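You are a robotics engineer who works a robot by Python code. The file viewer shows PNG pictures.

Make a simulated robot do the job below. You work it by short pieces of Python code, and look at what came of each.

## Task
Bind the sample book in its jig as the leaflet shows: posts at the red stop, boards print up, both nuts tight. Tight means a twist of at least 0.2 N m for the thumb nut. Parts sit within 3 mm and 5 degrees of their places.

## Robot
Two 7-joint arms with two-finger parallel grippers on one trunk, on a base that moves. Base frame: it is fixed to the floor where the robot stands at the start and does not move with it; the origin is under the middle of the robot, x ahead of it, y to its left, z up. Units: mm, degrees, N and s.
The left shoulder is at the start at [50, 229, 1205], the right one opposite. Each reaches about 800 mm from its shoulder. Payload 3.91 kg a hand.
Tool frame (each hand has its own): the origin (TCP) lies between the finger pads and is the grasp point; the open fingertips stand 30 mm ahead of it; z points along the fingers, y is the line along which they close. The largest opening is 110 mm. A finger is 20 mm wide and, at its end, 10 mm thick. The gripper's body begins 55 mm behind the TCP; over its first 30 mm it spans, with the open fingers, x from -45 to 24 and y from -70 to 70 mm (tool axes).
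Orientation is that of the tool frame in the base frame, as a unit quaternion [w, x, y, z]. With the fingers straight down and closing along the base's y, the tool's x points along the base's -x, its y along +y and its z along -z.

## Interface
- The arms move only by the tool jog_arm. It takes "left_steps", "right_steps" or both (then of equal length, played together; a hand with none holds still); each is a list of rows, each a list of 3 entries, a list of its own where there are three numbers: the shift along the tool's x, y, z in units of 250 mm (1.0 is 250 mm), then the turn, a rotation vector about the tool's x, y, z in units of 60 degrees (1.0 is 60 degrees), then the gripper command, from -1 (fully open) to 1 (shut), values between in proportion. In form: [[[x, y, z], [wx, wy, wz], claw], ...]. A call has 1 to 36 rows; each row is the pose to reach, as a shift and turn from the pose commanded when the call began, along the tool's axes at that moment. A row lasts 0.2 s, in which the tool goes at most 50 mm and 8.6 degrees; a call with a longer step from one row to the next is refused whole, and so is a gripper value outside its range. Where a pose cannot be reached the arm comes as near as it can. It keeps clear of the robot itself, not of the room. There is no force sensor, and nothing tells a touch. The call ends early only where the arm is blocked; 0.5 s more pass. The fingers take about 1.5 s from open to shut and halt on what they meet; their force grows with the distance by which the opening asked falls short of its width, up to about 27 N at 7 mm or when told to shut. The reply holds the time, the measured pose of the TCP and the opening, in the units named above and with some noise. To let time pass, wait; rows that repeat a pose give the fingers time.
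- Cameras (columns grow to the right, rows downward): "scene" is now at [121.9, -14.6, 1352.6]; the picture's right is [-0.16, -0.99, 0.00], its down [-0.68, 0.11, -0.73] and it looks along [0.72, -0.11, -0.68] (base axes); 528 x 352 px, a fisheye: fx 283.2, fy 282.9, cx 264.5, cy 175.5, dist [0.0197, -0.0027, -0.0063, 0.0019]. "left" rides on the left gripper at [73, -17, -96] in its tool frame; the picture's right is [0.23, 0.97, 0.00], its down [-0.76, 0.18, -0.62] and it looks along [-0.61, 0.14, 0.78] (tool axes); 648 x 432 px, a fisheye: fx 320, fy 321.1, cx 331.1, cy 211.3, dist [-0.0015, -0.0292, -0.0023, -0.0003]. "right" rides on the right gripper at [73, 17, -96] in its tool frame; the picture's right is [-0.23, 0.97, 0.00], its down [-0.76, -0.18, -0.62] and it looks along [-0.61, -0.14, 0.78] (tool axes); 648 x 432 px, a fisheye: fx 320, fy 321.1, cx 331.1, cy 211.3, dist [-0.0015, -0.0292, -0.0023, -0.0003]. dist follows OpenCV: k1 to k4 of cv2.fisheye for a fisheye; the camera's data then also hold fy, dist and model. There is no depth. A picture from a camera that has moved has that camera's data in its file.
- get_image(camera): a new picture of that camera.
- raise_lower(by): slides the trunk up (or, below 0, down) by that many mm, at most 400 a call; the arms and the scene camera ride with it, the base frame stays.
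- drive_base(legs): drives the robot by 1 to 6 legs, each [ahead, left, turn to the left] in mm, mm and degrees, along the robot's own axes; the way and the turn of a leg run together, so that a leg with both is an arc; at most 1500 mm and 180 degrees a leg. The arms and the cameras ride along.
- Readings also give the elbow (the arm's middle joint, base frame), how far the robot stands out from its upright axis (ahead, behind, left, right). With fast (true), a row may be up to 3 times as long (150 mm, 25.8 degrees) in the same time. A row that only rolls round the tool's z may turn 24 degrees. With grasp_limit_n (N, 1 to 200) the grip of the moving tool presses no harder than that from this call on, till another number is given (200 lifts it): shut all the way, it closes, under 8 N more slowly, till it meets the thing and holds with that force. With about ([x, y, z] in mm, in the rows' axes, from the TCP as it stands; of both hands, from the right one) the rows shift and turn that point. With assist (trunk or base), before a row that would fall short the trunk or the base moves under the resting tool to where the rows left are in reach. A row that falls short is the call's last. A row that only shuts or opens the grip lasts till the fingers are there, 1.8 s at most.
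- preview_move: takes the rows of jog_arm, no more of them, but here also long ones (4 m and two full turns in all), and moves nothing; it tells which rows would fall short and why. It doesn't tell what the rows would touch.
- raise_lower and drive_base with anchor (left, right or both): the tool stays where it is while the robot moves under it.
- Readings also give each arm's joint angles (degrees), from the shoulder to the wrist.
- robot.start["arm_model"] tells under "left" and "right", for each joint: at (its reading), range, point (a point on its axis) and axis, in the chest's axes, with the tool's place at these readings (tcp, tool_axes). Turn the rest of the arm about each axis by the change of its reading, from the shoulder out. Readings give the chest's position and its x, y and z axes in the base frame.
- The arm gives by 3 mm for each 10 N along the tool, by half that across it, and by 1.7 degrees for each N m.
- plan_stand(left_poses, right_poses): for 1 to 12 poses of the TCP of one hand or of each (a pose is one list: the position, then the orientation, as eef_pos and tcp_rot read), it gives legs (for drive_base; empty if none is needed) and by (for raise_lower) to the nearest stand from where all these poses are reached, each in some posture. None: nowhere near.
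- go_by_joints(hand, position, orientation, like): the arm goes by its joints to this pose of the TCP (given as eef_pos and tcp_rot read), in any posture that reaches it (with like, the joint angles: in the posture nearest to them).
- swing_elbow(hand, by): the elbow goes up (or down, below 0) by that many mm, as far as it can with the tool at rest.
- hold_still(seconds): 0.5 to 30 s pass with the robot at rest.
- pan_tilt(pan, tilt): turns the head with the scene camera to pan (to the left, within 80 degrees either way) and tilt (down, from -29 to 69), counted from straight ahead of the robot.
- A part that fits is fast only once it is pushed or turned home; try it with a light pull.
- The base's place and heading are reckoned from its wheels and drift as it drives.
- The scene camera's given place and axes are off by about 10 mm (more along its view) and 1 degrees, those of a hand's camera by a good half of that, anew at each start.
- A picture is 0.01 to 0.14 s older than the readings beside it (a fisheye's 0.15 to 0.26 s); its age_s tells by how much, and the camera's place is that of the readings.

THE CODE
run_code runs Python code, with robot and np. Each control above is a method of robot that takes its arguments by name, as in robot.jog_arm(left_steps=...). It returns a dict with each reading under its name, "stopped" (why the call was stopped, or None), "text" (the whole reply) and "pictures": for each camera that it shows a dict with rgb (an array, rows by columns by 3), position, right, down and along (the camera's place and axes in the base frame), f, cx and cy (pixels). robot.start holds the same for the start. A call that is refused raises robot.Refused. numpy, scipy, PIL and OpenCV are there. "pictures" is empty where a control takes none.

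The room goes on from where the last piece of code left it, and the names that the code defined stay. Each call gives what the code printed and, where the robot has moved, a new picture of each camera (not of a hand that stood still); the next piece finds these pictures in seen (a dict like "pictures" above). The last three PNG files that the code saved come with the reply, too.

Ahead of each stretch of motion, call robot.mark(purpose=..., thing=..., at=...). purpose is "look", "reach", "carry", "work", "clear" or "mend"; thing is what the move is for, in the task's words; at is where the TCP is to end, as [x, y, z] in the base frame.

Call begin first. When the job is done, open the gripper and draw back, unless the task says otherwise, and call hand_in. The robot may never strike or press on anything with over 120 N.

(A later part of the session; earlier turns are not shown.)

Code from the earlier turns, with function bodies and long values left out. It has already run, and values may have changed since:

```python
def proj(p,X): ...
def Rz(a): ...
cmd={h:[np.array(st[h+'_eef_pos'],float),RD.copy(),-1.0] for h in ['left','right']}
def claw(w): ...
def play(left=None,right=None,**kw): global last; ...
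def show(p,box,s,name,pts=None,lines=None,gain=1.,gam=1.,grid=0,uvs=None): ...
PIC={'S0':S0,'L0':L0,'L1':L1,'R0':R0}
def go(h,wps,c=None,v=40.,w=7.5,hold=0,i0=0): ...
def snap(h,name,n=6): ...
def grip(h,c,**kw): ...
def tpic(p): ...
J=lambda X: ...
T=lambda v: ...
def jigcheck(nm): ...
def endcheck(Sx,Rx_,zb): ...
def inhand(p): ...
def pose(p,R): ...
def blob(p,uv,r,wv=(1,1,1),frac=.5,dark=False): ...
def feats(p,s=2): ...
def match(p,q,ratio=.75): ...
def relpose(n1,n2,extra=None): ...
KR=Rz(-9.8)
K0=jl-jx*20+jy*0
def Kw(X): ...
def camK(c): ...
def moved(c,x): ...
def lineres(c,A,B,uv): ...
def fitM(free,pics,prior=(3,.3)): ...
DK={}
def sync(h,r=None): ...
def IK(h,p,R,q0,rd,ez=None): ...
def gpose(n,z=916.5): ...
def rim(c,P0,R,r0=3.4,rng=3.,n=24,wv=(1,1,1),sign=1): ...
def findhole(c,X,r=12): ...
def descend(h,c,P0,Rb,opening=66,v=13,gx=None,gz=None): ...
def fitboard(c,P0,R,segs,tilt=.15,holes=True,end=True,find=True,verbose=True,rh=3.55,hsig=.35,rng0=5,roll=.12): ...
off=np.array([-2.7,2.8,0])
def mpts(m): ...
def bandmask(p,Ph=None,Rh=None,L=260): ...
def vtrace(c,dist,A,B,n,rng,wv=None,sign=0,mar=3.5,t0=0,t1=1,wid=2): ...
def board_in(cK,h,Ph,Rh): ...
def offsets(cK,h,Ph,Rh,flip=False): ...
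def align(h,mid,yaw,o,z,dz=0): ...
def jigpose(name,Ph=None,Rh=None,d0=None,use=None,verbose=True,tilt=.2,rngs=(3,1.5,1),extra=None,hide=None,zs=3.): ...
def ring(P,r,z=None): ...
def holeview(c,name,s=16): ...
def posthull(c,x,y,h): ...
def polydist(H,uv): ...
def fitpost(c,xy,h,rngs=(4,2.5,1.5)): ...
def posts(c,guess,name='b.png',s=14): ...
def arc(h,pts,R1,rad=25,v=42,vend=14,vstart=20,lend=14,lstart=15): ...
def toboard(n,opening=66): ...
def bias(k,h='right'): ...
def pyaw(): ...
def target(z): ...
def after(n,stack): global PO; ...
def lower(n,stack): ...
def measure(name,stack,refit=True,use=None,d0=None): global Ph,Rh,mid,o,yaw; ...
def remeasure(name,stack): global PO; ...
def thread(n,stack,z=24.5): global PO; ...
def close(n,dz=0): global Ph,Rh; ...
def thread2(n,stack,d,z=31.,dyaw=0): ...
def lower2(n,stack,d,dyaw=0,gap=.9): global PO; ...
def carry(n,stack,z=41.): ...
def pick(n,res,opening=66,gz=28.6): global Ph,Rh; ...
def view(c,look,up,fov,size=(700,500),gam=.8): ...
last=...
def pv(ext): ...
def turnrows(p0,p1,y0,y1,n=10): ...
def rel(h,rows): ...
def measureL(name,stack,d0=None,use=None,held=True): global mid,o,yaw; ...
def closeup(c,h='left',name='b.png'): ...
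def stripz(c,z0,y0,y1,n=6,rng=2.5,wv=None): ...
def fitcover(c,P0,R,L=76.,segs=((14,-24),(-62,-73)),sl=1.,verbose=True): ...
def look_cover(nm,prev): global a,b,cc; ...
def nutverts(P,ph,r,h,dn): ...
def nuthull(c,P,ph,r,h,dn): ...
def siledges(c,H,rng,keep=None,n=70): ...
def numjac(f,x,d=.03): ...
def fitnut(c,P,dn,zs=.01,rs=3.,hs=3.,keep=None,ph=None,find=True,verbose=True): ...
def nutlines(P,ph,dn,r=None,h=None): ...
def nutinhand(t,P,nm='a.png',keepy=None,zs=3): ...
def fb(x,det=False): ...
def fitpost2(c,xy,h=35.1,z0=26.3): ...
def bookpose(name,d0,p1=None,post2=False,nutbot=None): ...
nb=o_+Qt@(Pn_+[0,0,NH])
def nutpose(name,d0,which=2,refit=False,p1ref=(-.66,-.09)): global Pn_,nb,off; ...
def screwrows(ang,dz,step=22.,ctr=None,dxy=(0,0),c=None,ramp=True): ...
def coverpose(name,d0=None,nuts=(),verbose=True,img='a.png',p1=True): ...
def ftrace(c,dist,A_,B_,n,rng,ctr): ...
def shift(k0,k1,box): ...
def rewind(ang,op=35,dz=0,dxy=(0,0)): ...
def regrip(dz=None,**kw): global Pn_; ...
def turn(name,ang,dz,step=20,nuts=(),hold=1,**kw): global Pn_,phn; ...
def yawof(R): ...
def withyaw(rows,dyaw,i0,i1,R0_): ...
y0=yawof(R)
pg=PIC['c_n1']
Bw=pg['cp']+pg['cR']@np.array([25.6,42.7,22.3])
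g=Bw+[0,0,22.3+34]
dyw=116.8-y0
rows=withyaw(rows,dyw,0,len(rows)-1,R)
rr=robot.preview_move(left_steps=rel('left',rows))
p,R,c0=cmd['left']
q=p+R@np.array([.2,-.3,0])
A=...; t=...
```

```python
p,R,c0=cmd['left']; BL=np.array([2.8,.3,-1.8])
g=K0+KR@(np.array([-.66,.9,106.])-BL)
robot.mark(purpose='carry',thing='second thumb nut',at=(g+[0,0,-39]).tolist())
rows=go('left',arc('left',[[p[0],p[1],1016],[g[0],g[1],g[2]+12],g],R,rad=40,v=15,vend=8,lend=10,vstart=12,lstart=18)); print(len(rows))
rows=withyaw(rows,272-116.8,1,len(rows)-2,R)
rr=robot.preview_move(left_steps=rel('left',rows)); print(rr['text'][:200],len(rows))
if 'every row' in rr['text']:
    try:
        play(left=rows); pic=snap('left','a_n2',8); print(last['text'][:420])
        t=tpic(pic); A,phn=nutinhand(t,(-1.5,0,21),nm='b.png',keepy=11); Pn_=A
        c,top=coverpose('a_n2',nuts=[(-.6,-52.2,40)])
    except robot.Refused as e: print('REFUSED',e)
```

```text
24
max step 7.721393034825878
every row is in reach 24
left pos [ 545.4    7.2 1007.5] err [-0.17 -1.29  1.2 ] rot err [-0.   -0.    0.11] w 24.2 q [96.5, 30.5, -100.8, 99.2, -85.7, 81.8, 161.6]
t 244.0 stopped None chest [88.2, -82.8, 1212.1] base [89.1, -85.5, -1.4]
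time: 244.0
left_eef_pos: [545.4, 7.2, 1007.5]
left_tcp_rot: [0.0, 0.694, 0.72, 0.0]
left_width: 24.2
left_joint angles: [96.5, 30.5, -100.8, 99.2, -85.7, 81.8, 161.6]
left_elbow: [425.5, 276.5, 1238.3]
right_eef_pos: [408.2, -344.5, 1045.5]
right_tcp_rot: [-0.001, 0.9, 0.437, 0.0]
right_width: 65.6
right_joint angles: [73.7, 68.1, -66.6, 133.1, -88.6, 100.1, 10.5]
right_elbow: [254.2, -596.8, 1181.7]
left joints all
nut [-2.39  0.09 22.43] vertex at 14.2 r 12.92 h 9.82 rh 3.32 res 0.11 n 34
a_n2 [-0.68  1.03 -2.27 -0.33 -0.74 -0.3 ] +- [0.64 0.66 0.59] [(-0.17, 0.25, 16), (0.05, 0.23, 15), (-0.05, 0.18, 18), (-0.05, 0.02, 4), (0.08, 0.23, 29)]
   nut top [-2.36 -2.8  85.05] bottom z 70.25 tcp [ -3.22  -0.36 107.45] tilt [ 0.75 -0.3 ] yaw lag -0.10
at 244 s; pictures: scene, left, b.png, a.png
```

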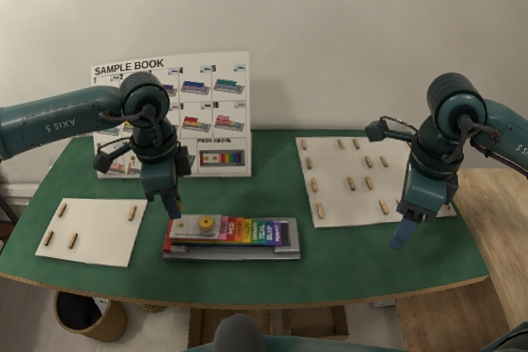

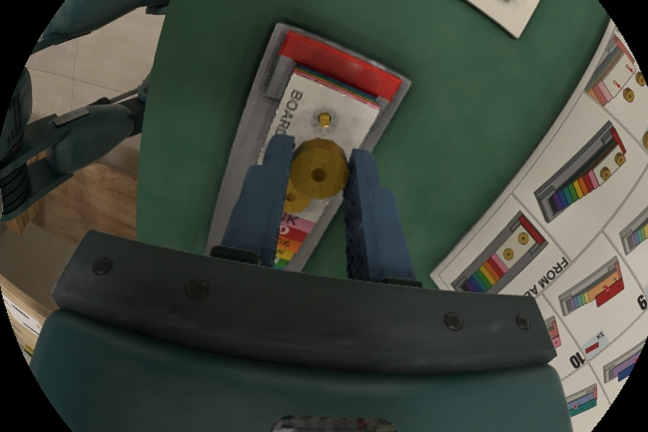

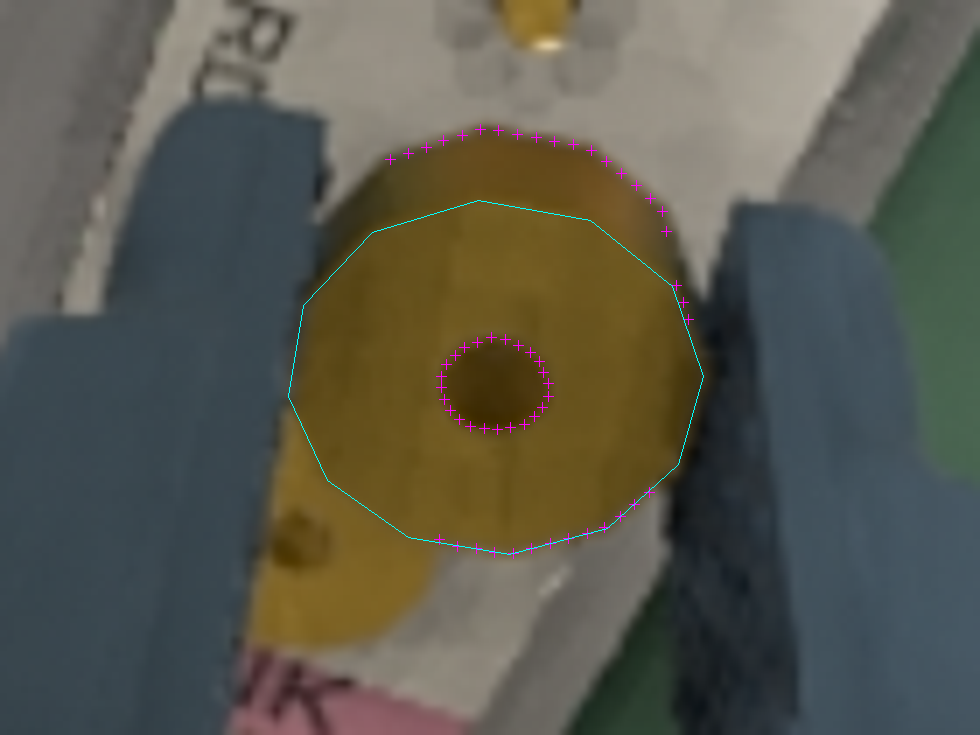

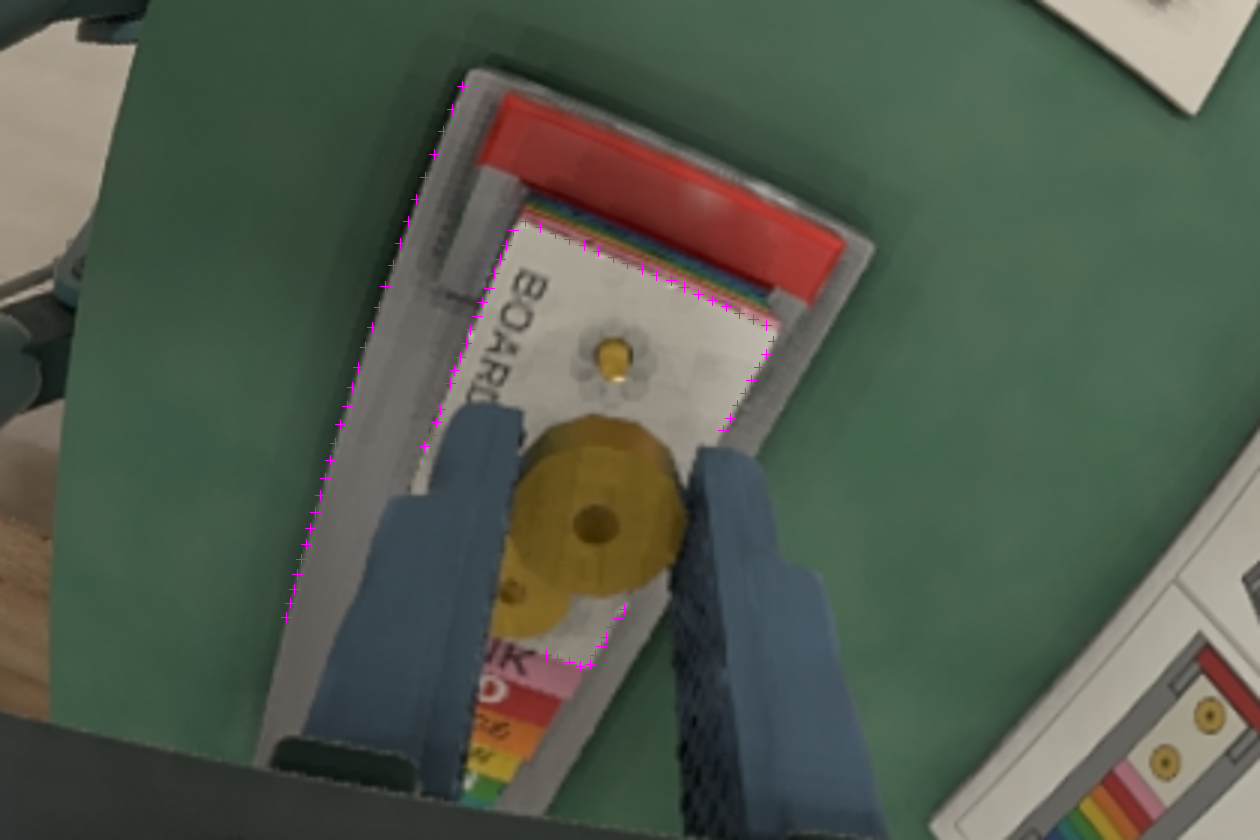

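```python
for k in ('w1_n1','w2_n1','w3_n1','w4_n1'):
    tt=tpic(PIC[k]); A,ph,_,_=fitnut(tt,(-1,0,21.5),1,zs=3,rs=.01,hs=.3,verbose=False)
    dk=DK[k].copy(); cj=jigpose(k,None,None,[2.3,dk[1],dk[2],.03,.23,-.2],use=['cFcF2','cNcN2'],rngs=(2.1,1.3,1),hide=27,verbose=False); DK[k]=dk
    xy,gr,E=fitpost2(cj,(-.6,0)); _,_,o_,Qt=board_in(cj,'left',np.zeros(3),np.eye(3)); nbb=o_+Qt@(A+[0,0,14]); print(k,A,'nut-post1',nbb[:2]-xy,'z',nbb[2])
def nutpose1(name,d0,refit=False,seepost=False):
    global Pn_,nb,off,P1K
    pic=snap('left',name,8)
    if refit: Pn_,ph=nutinhand(tpic(pic),Pn_,nm='b.png',keepy=11,zs=.7)
    c=jigpose(name,None,None,d0,use=['cFcF2','cNcN2','rFirFo','rNirNo','rFirNi'],rngs=(2.1,1.3,1),hide=27,verbose=False); print('jig',DK[name],c['det']); uv=c['uvs']
    if seepost:
        P1K,gr,E=fitpost2(c,(-.6,0)); print('post1',P1K,'%.2f'%gr,len(E)); uv=np.vstack([uv,E])
        u=proj(c,np.array([*P1K,32])); show(c,(u[0]-16,u[1]-16,u[0]+16,u[1]+16),16,'b.png',gam=.7,uvs=E,lines=[ring(np.array([*P1K,35.1]),2.05)])
    _,_,o_,Qt=board_in(c,'left',np.zeros(3),np.eye(3)); nb=o_+Qt@(Pn_+[0,0,14]); off=nb[:2]-P1K
    print('nut bottom',nb,'axis tilt',np.degrees(Qt[:2,2]),'OFF',off,'bias',*bias(name,'left'))
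    show(c,(170,0,500,280),3.4,'a.png',gam=.8,uvs=uv); return c
c=nutpose1('a2_n2',[1.5,.5,-2.3,.03,.23,-.2],seepost=True)
```

```text
w1_n1 [-1.21 -0.82 20.61] nut-post1 [  0.14 -52.34] z 29.836273296390907
w2_n1 [-2.96 -0.58 22.35] nut-post1 [  0.29 -52.51] z 28.63779137055375
w3_n1 [-0.86 -0.2  21.77] nut-post1 [  0.36 -52.44] z 27.824435301135424
w4_n1 [-0.89  0.76 21.74] nut-post1 [  0.31 -52.34] z 27.070838214854554
jig [ 3.32  0.24 -1.01 -0.01  0.2  -0.41] {'cFcF2': (-0.02, 0.15, 32), 'cNcN2': (0.01, 0.11, 70), 'rFirNi': (0.3, 0.14, 7), 'rFirFo': (0.08, 0.05, 4), 'rNirNo': (-0.4, 0.04, 4)}
post1 [-0.2   0.68] -0.32 34
nut bottom [-0.45 -2.97 71.48] axis tilt [-0.19  0.02] OFF [-0.25 -3.64] bias [ 2.56 -1.26  0.11] [ 0.02  0.19 -0.2 ]
at 244 s; pictures: b.png, a.png
```

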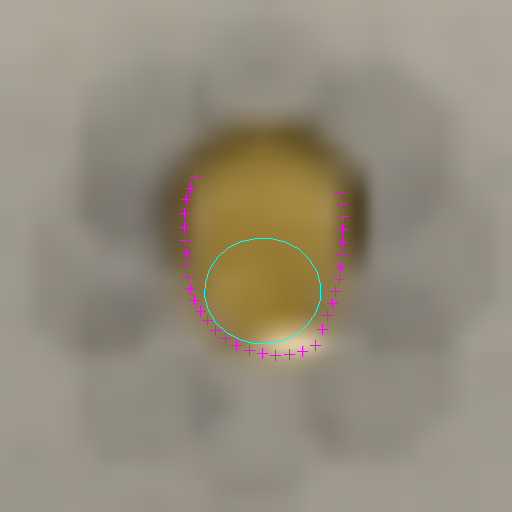

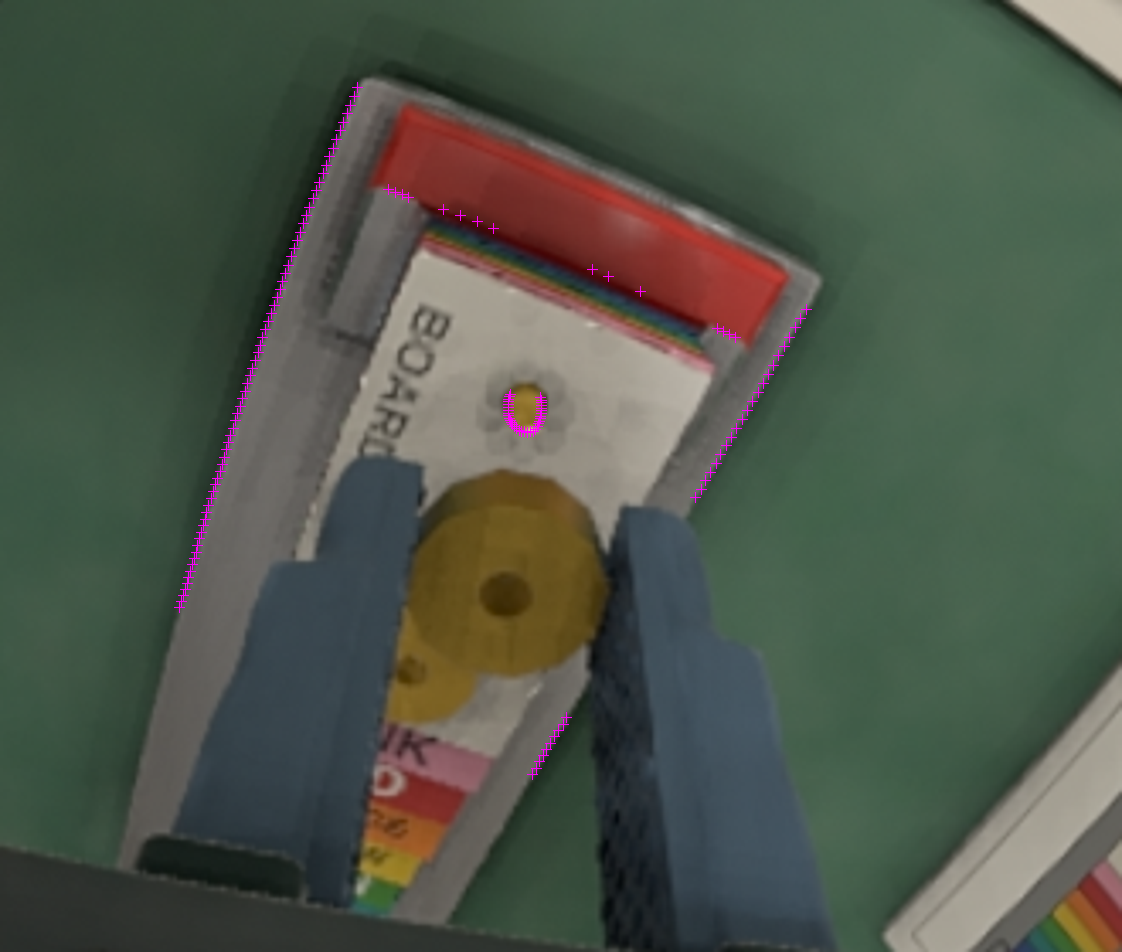

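```python
P1K=P1K+[.2,-.85]
p,R,c0=cmd['left']; q=p+KR@[.6,2.5,0]
play(left=go('left',[(q+[0,0,-20],R,13),(q+[0,0,-31.5],R,7)],hold=1))
c=nutpose1('b_n2',DK['a2_n2']+[-.5,0,-1,0,0,0],refit=True)
```

```text
left pos [547.8   9.6 974.8] err [ 1.22 -1.25  0.  ] rot err [0.16 0.   0.11] w 24.2 q [93.2, 30.4, -102.6, 98.4, -88.9, 78.8, 161.2]
t 245.5 stopped None chest [88.3, -82.8, 1212.0] base [89.1, -85.5, -1.4]
nut [-1.93 -0.01 21.65] vertex at 14.7 r 12.92 h 10.01 rh 3.31 res 0.10 n 45
jig [ 2.23  0.3  -2.8  -0.03  0.16 -0.18] {'cFcF2': (-0.02, 0.15, 31), 'cNcN2': (0.01, 0.11, 70), 'rFirNi': (0.21, 0.15, 16), 'rFirFo': (0.04, 0.04, 4), 'rNirNo': (-0.5, 0.03, 4)}
nut bottom [ 0.53  0.36 37.81] axis tilt [-0.25  0.  ] OFF [0.53 0.54] bias [ 3.17 -0.85 -2.84] [ 0.    0.25 -0.08]
at 246 s; pictures: scene, left, b.png, a.png
```

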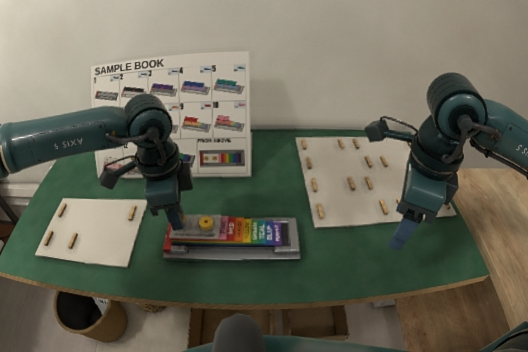

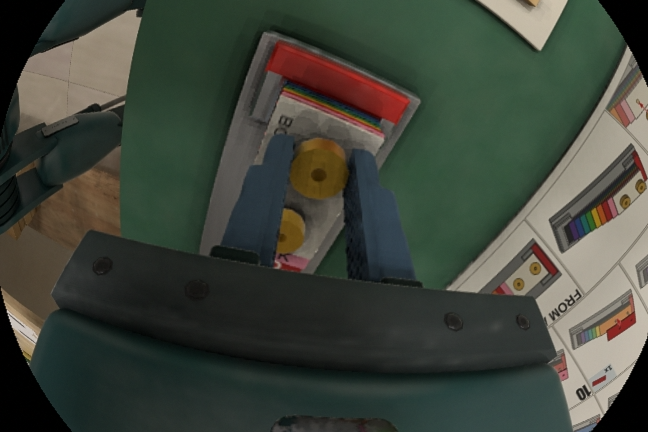

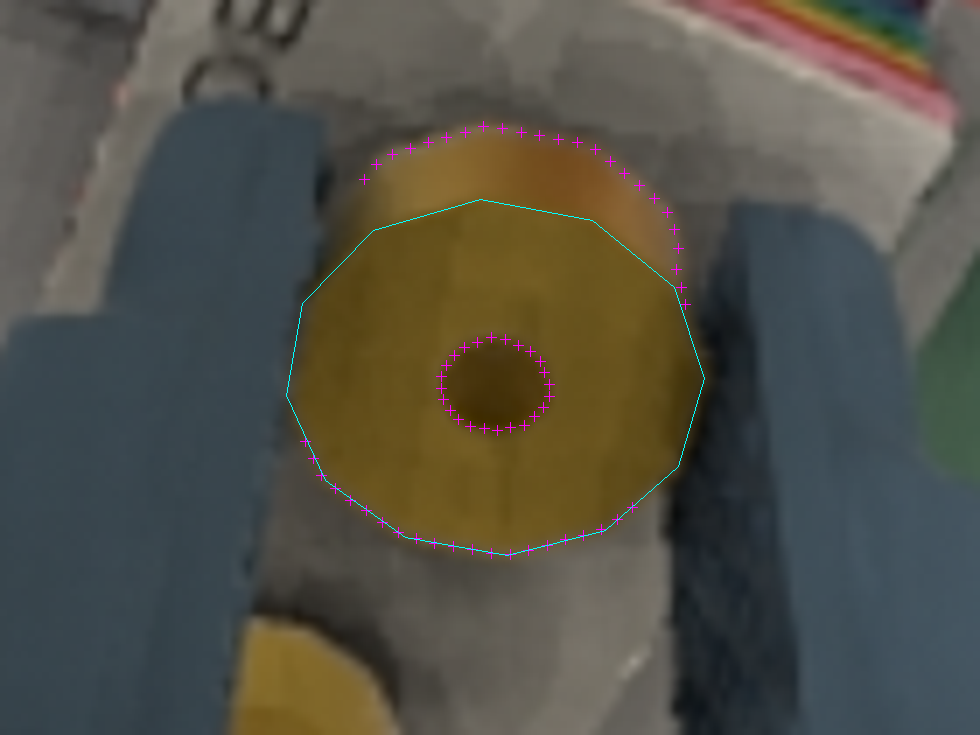

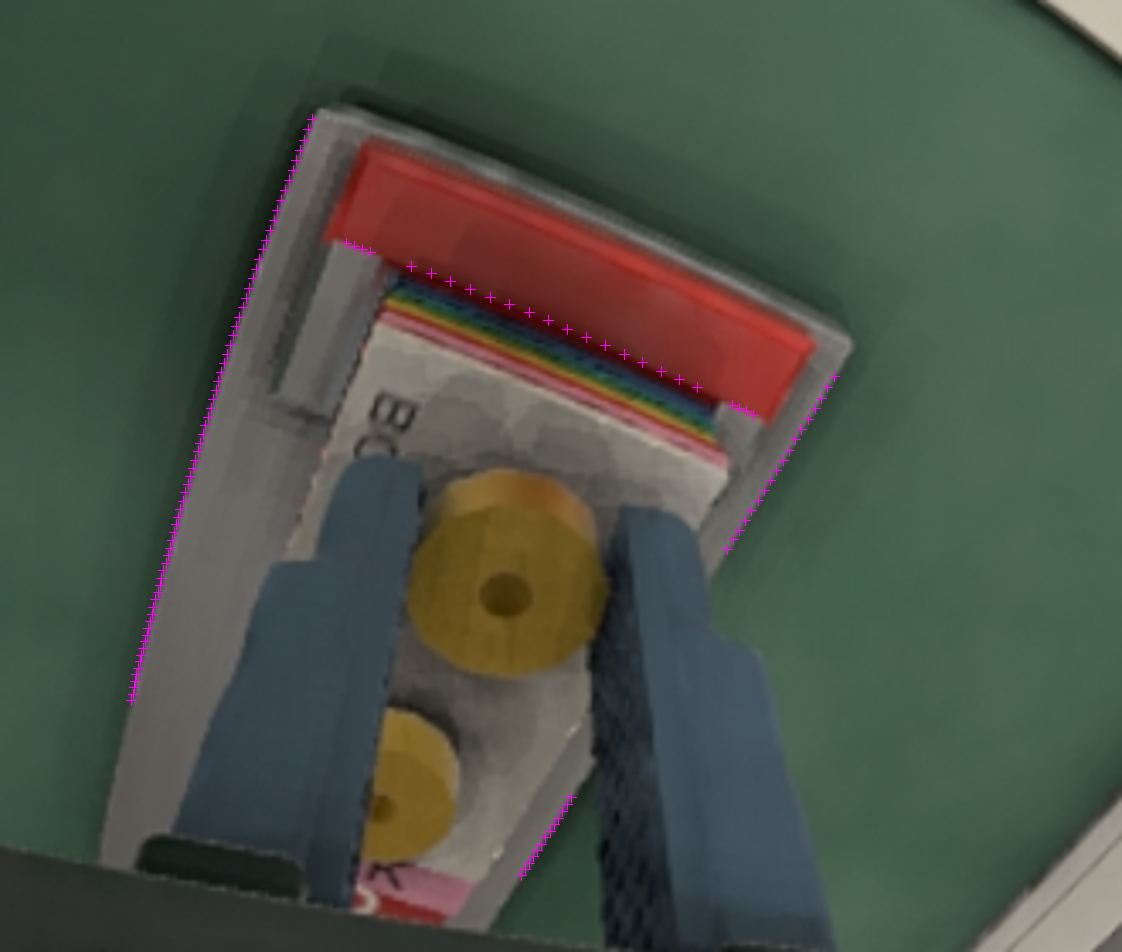

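```python
p,R,c0=cmd['left']; q=p+KR@[-.5,-.4,0]
play(left=[(q+[0,0,z],R,c0) for z in (-.8,-2.4,-4.2,-6,-7,-7.01,-7.02)])
c=nutpose1('t_n2',DK['b_n2'],refit=True)
```

```text
left pos [547.    9.8 969.2] err [ 0.98 -0.74  1.42] rot err [0.16 0.   0.11] w 24.2 q [92.5, 30.4, -103.0, 98.6, -89.6, 78.2, 161.5]
t 247.0 stopped None chest [88.2, -82.8, 1212.0] base [89.1, -85.5, -1.4]
nut [-1.68 -0.03 21.28] vertex at 14.8 r 12.92 h 9.82 rh 3.30 res 0.10 n 46
jig [ 1.92  0.19 -3.37 -0.06  0.17 -0.26] {'cFcF2': (-0.03, 0.19, 31), 'cNcN2': (0.02, 0.1, 70), 'rFirNi': (0.31, 0.17, 16), 'rFirFo': (0.17, 0.05, 4), 'rNirNo': (-0.49, 0.05, 4)}
nut bottom [-0.81  0.45 32.04] axis tilt [-0.28 -0.02] OFF [-0.81  0.63] bias [ 2.42 -0.59 -1.96] [-0.02  0.28 -0.13]
at 247 s; pictures: scene, left, b.png, a.png
```

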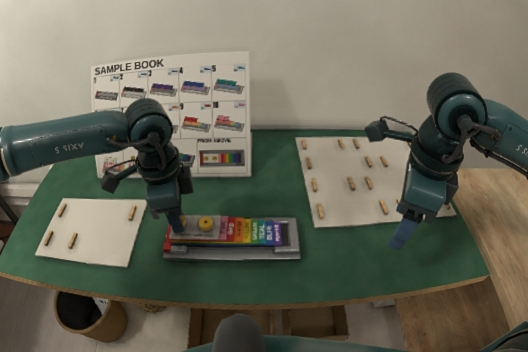

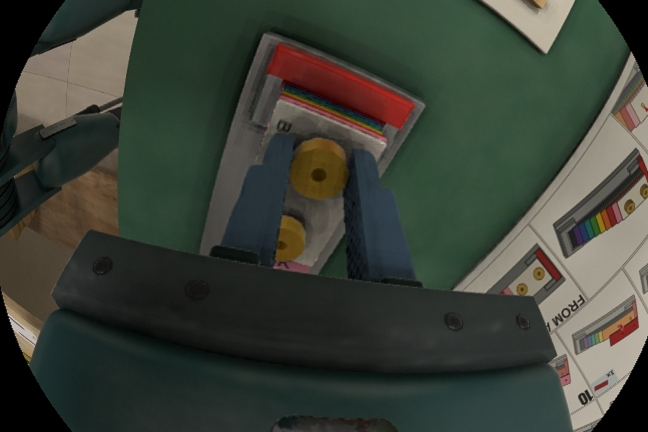

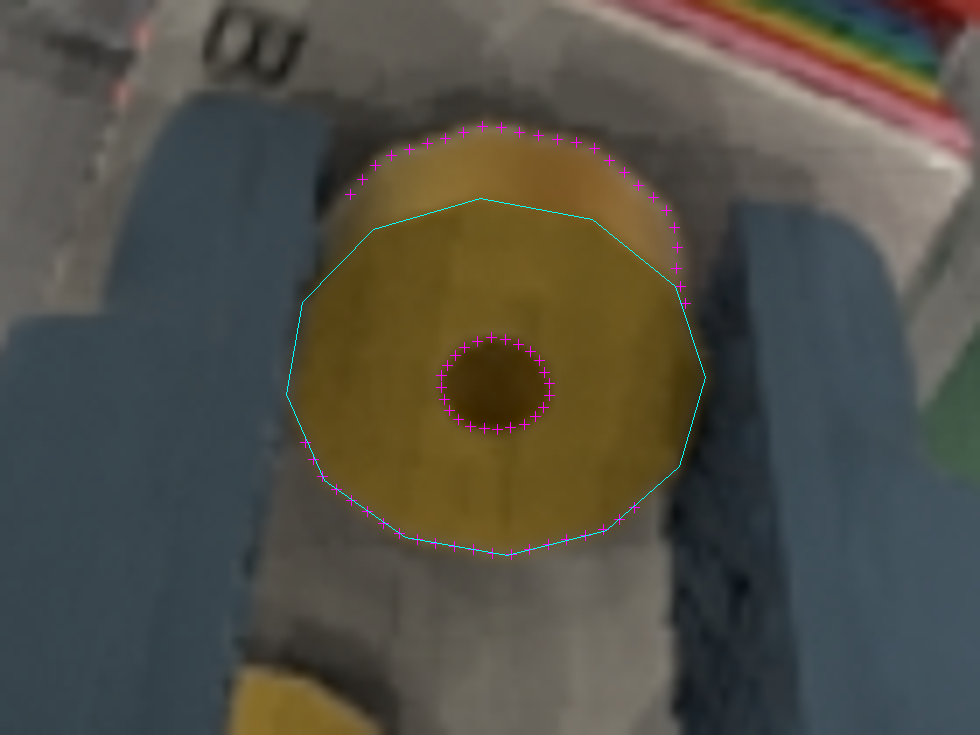

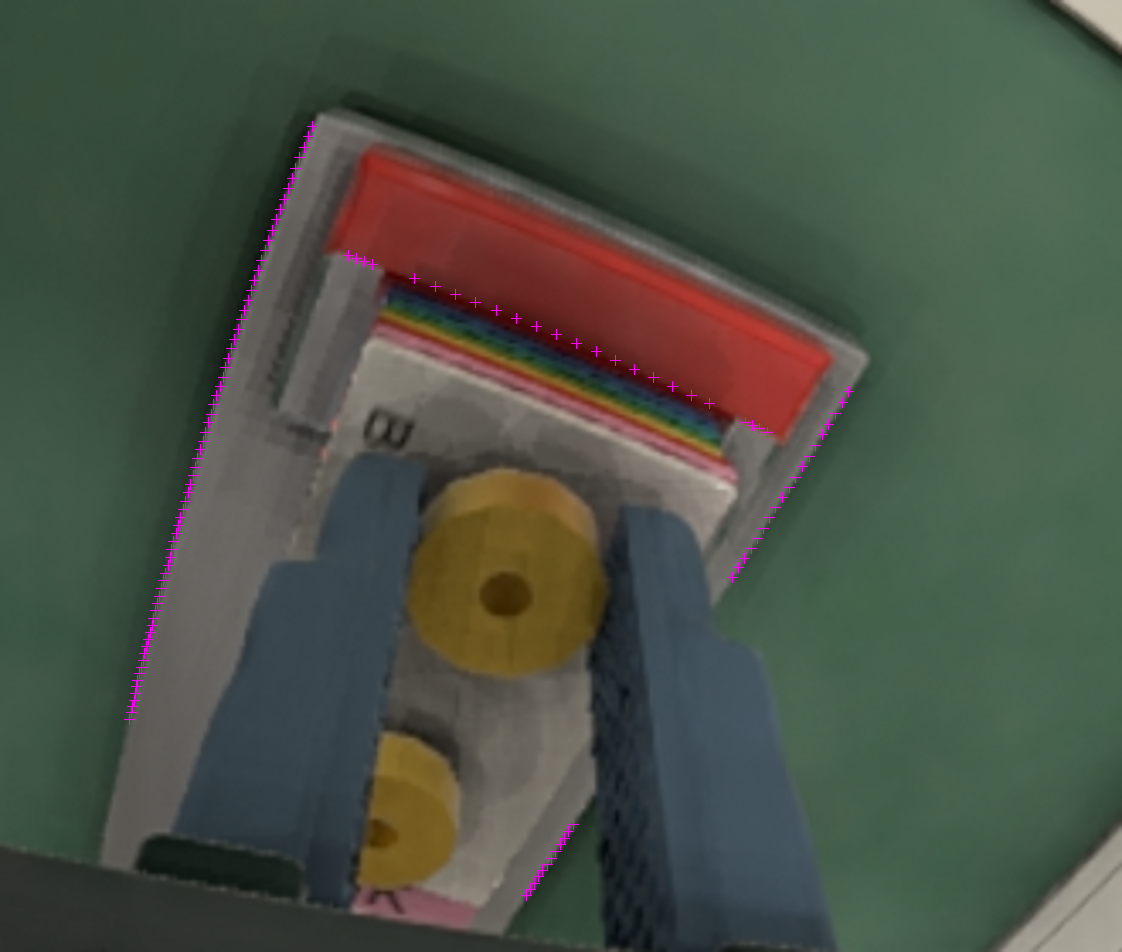

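```python
N2=[(-.6,-52.2,40)]
robot.mark(purpose='work',thing='thumb nut on the left post',at=(cmd['left'][0]+[0,0,-5]).tolist())
Pn_=np.array([-1.8,0,21.4])
r1=screwrows(326,2.2,step=22,dxy=(.3,-.2)); play(left=r1+[r1[-1]])
pic=snap('left','s1_n2',8); A,phn=nutinhand(tpic(pic),Pn_,nm='b.png',keepy=11,zs=1); Pn_=A
c,top=coverpose('s1_n2',nuts=N2); print(last['text'][:520])
```

```text
left pos [545.6   9.5 966.1] err [ 0.31 -0.45  0.52] rot err [-0.  -0.   0.1] w 24.2 q [91.5, 30.5, -101.6, 98.7, -90.4, 79.1, -164.3]
t 250.7 stopped None chest [87.8, -83.6, 1209.2] base [89.1, -85.5, -1.4]
nut [-1.77 -0.02 21.43] vertex at 15.1 r 12.92 h 9.77 rh 3.30 res 0.09 n 46
s1_n2 [ 0.98 -0.06 -2.63 -0.1  -0.08 -0.03] +- [0.61 0.64 0.76] [(0.0, 0.16, 30), (0.04, 0.13, 11), (0.01, 0.36, 10), (-0.01, 0.08, 7)]
   nut top [-1.25  0.07 43.69] bottom z 28.89 tcp [-2.51  1.36 65.12] tilt [ 0.01 -0.11] yaw lag 0.05
time: 250.7
left_eef_pos: [545.6, 9.5, 966.1]
left_tcp_rot: [0.0, 0.453, 0.891, 0.0]
left_width: 24.2
left_joint angles: [91.5, 30.5, -101.6, 98.7, -90.4, 79.1, -164.3]
left_elbow: [424.3, 277.9, 1212.8]
right_eef_pos: [408.2, -344.4, 1045.5]
right_tcp_rot: [-0.001, 0.9, 0.437, 0.0]
right_width: 65.6
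right_joint angles: [73.9, 68.1, -66.4, 133.1, -88.3, 100.3, 10.6]
right_elbow: [252.7, -597.6, 1182.8]
left joints allow a turn about the tool's z of: [0.0, -330.0]
trunk travel left (down, up): [-430.0, 73.0]
robot x
at 251 s; pictures: scene, left, b.png, a.png
```

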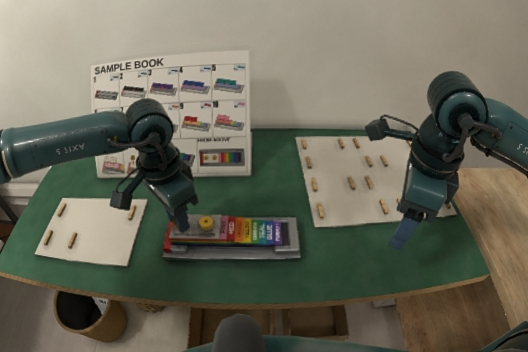

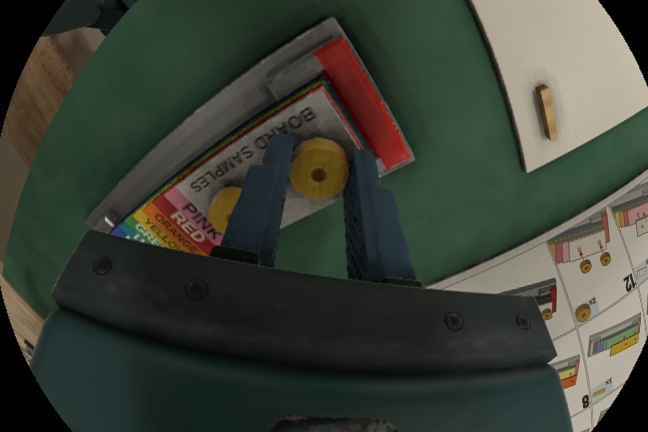

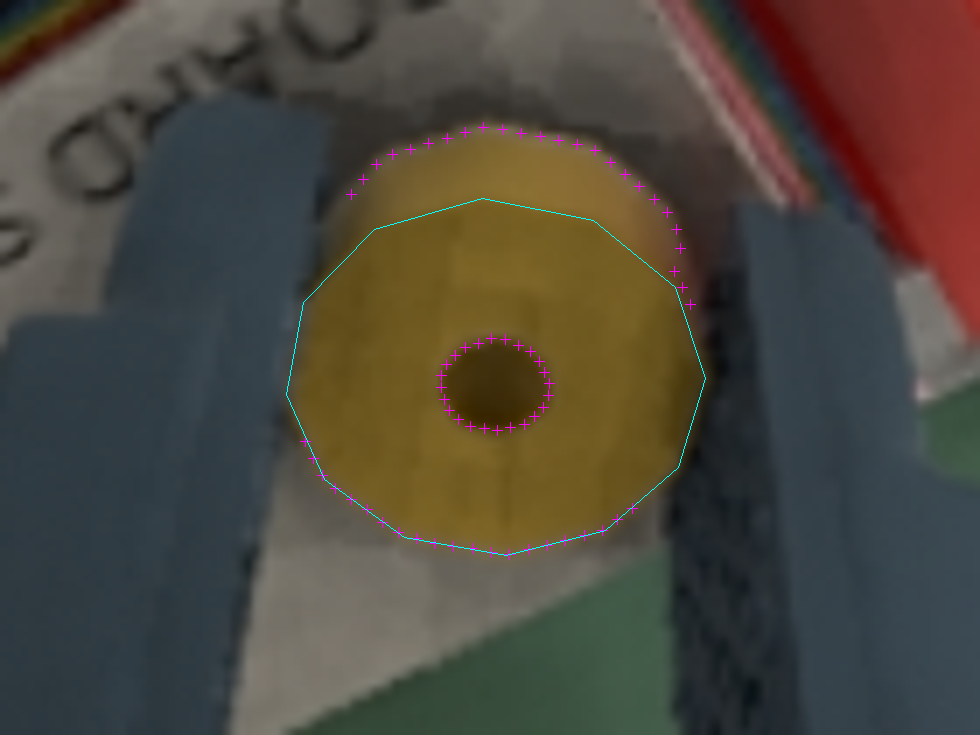

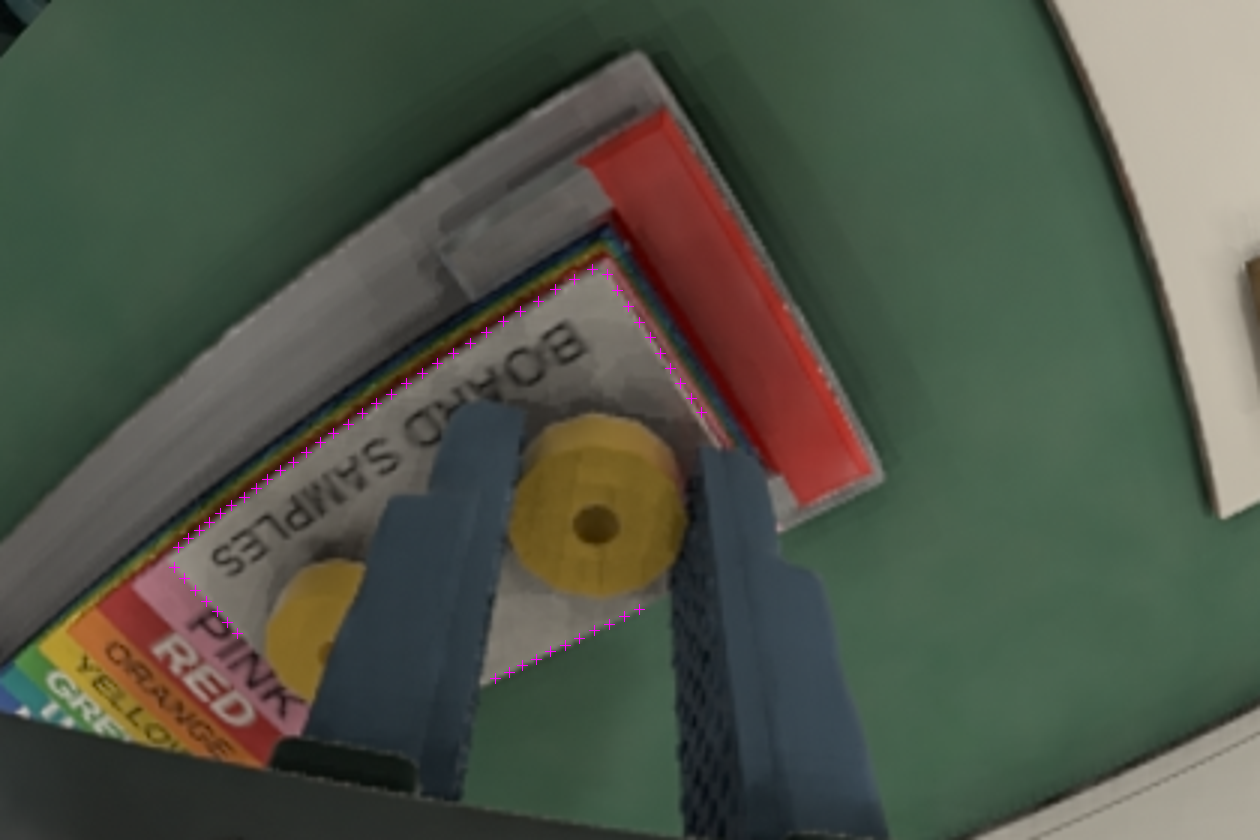

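```python
import inspect
robot.mark(purpose='work',thing='thumb nut on the left post',at=[545,10,965])
rewind(330,dz=-.4)
pic=snap('left','M2r',8); A,phn=nutinhand(tpic(pic),Pn_,nm='b.png',zs=2); print(A,phn); Pn_=A; coverpose('M2r',nuts=N2)
```

```text
left pos [546.8   7.9 965.7] err [ 0.65 -2.37 -0.28] rot err [ 0.24  0.09 -0.  ] w 35.2 q [92.8, 29.9, -103.5, 98.2, -89.3, 77.9, 165.4]
t 254.9 stopped None chest [87.9, -83.3, 1210.4] base [89.1, -85.5, -1.4]
nut [-1.36 -1.36 20.97] vertex at 15.2 r 12.92 h 9.84 rh 3.32 res 0.10 n 70
[-1.36 -1.36 20.97] 15.171572340961125
M2r [ 1.73  2.08 -2.02 -0.1  -0.16 -0.28] +- [1.05 0.66 0.65] [(0.02, 0.17, 18), (0.07, 0.2, 18), (-0.01, 0.11, 21)]
   nut top [-1.4   0.38 44.4 ] bottom z 29.60 tcp [-0.46  2.01 65.37] tilt [0.01 0.12] yaw lag -0.28
at 255 s; pictures: scene, left, b.png, a.png
```

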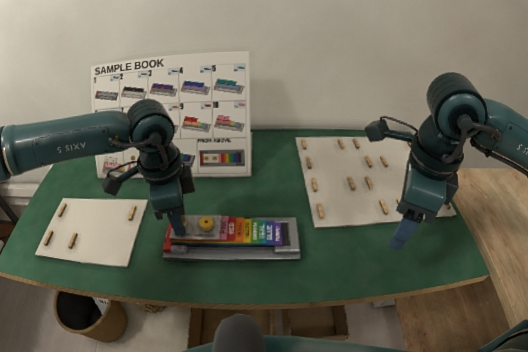

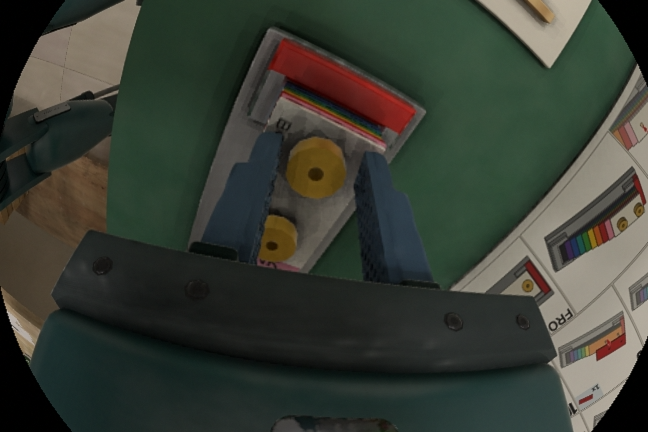

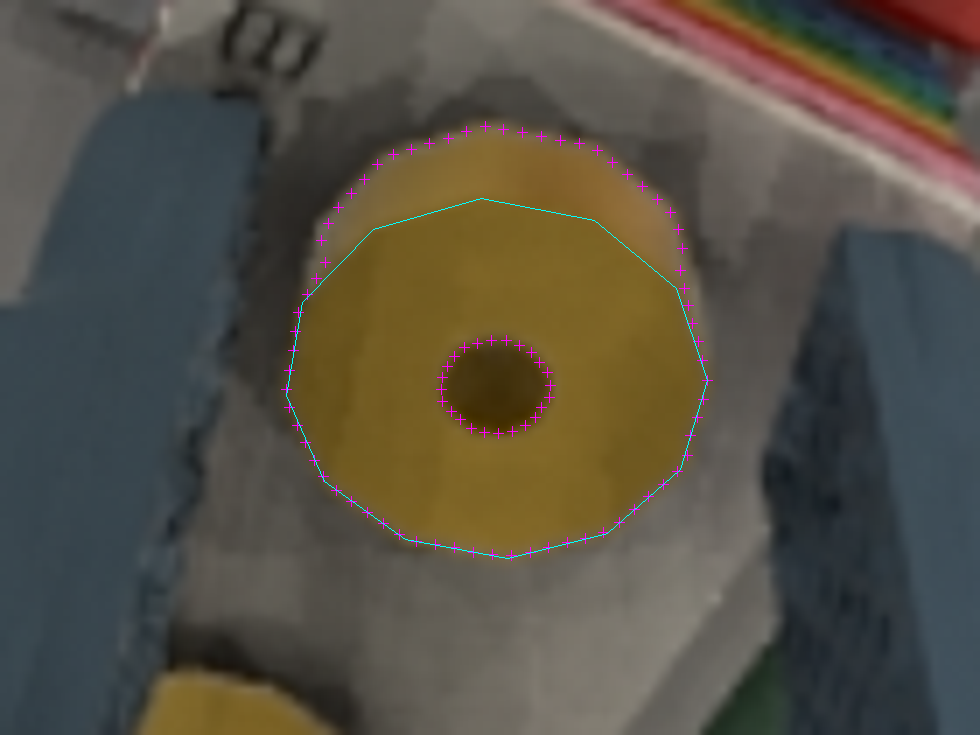

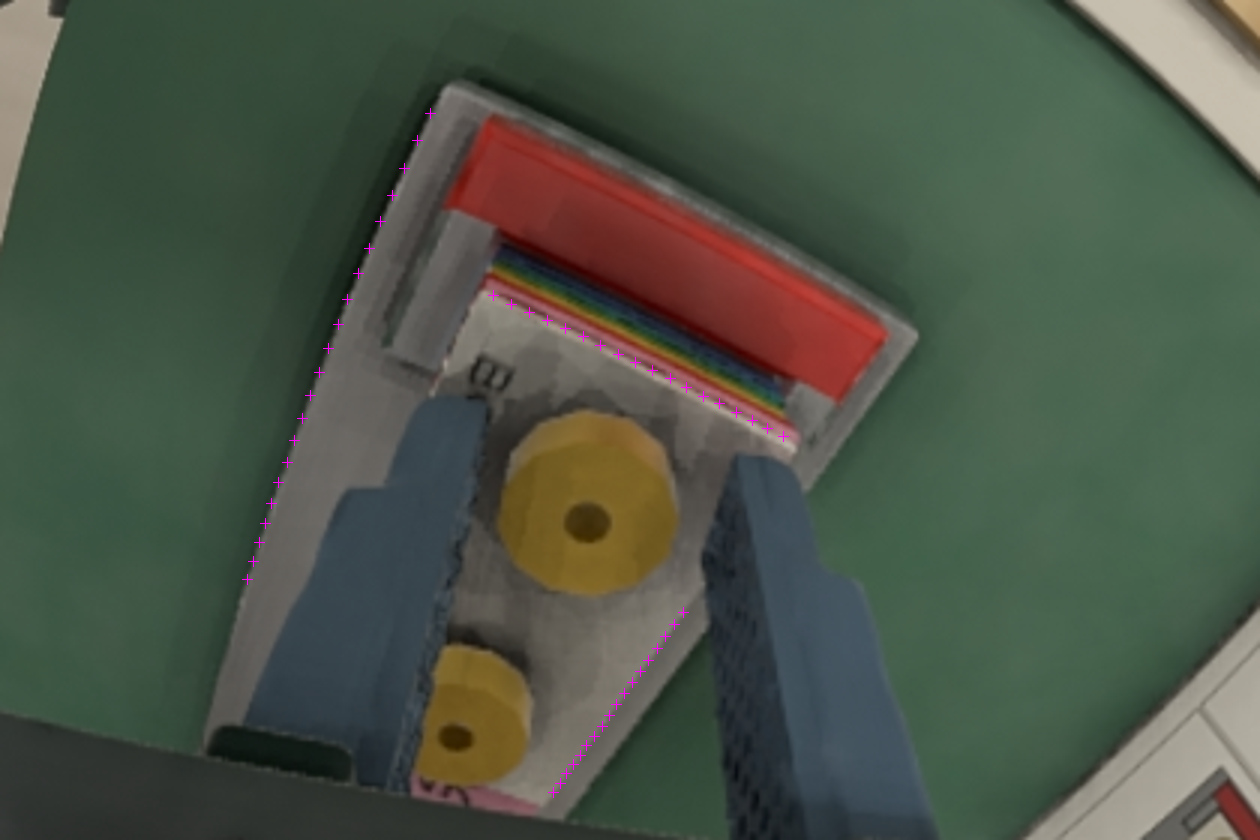

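```python
regrip(dz=float(np.clip(22.2-Pn_[2],-1,1.0)),grasp_limit_n=11)
turn('M2',328,1.0,step=22,hold=2,nuts=N2); print(Pn_,phn)
```

```text
left pos [545.5   7.3 965.4] err [ 0.37 -2.25 -1.58] rot err [ 0.24  0.09 -0.  ] w 24.7 q [92.8, 30.1, -103.5, 98.5, -89.4, 77.9, 165.5]
t 256.2 stopped None chest [87.8, -83.3, 1210.4] base [89.1, -85.5, -1.4]
left pos [546.    7.3 965.4] err [ 1.18 -2.13 -0.58] rot err [-0.1   0.05 -0.05] w 24.7 q [91.3, 30.4, -101.8, 98.7, -90.5, 78.7, -162.3]
t 260.1 stopped None chest [86.7, -82.7, 1212.1] base [89.2, -85.5, -1.4]
nut [-1.36 -0.05 21.71] vertex at 13.9 r 12.92 h 9.71 rh 3.27 res 0.08 n 45
M2 [ 0.71  1.98 -2.22 -0.08  0.06 -0.21] +- [0.6  0.64 0.74] [(0.01, 0.09, 30), (-0.01, 0.1, 10), (0.08, 0.27, 10), (-0.01, 0.11, 7)]
   nut top [-1.43  0.1  42.96] bottom z 28.16 tcp [-2.37  1.13 64.67] tilt [-0.07 -0.21] yaw lag -0.20
scene: tray [-0.68  0.69] jig left [0.65 1.11] jig right [-0.26  1.08] purple [0.01 1.27]
[-1.36 -0.05 21.71] 13.941988546156733
at 260 s; pictures: scene, left, b.png, a.png
```

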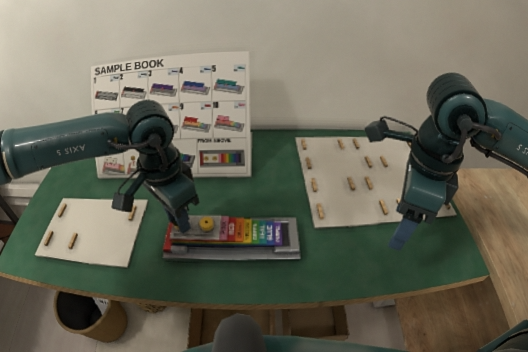

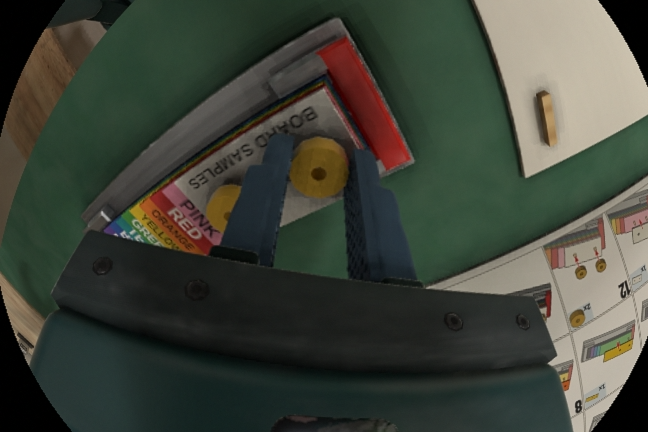

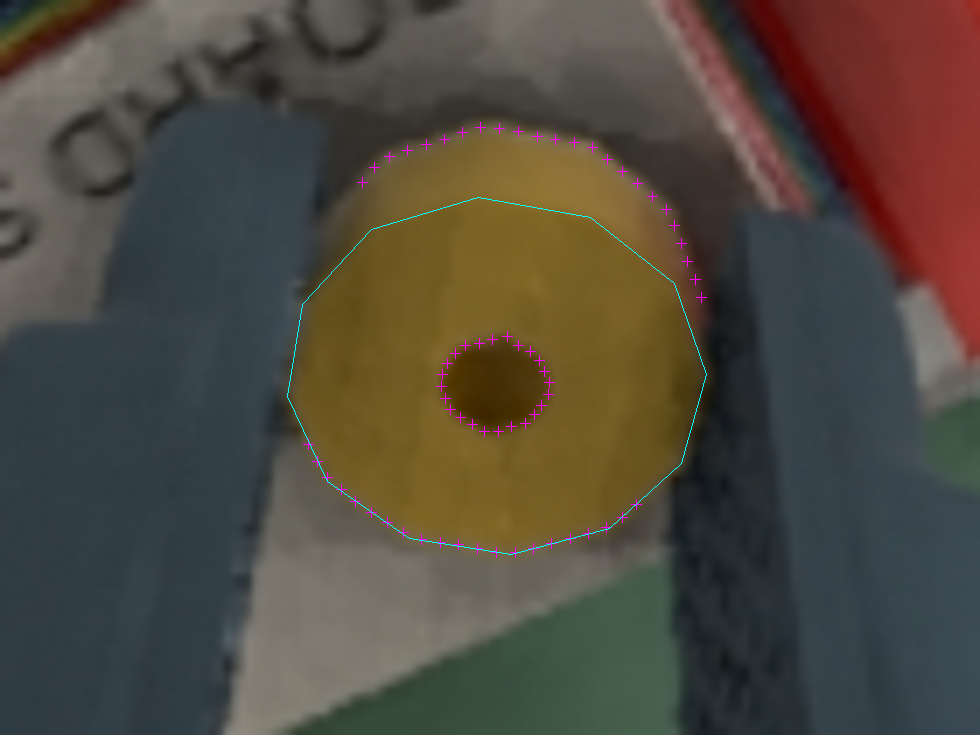

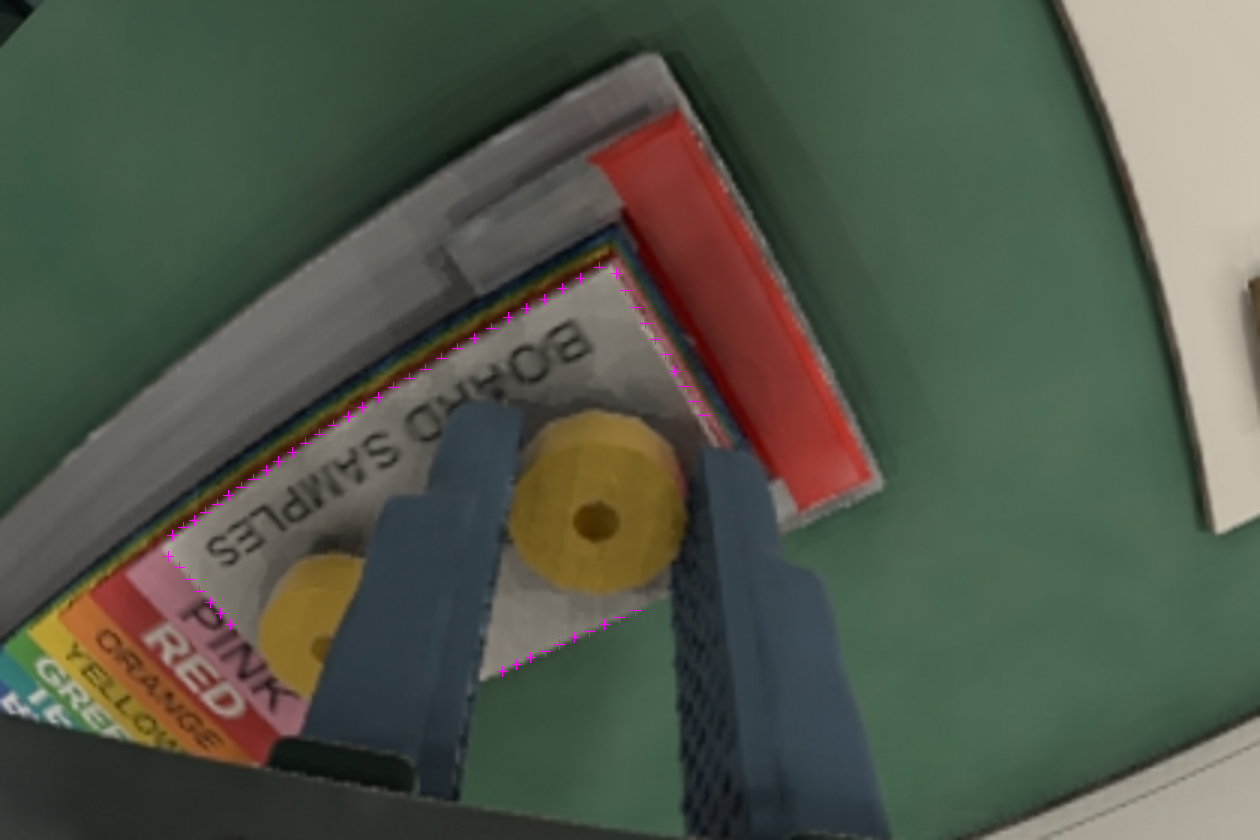

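```python
rewind(329,dz=-.3)
pic=snap('left','M3r',8); A,phn=nutinhand(tpic(pic),Pn_,nm='b.png',zs=2); print(A,phn); Pn_=A; coverpose('M3r',nuts=N2)
```

```text
left pos [545.    7.2 966.9] err [-0.5  -2.49  0.62] rot err [-0.08 -0.09 -0.03] w 34.6 q [94.1, 30.1, -104.0, 98.9, -88.4, 77.6, 166.7]
t 264.3 stopped None chest [87.3, -82.4, 1206.4] base [89.1, -85.5, -1.4]
nut [-1.02  0.09 22.79] vertex at 13.8 r 12.92 h 9.78 rh 3.24 res 0.12 n 70
[-1.02  0.09 22.79] 13.831377280006727
M3r [ 2.21  2.17 -1.96  0.07 -0.07 -0.29] +- [0.85 0.52 0.64] [(0.04, 0.14, 18), (0.06, 0.3, 18), (0.11, 0.14, 2), (-0.05, 0.1, 23)]
   nut top [-1.38  0.42 43.61] bottom z 28.81 tcp [-1.8   1.37 66.4 ] tilt [0.1  0.03] yaw lag -0.29
at 264 s; pictures: scene, left, b.png, a.png
```

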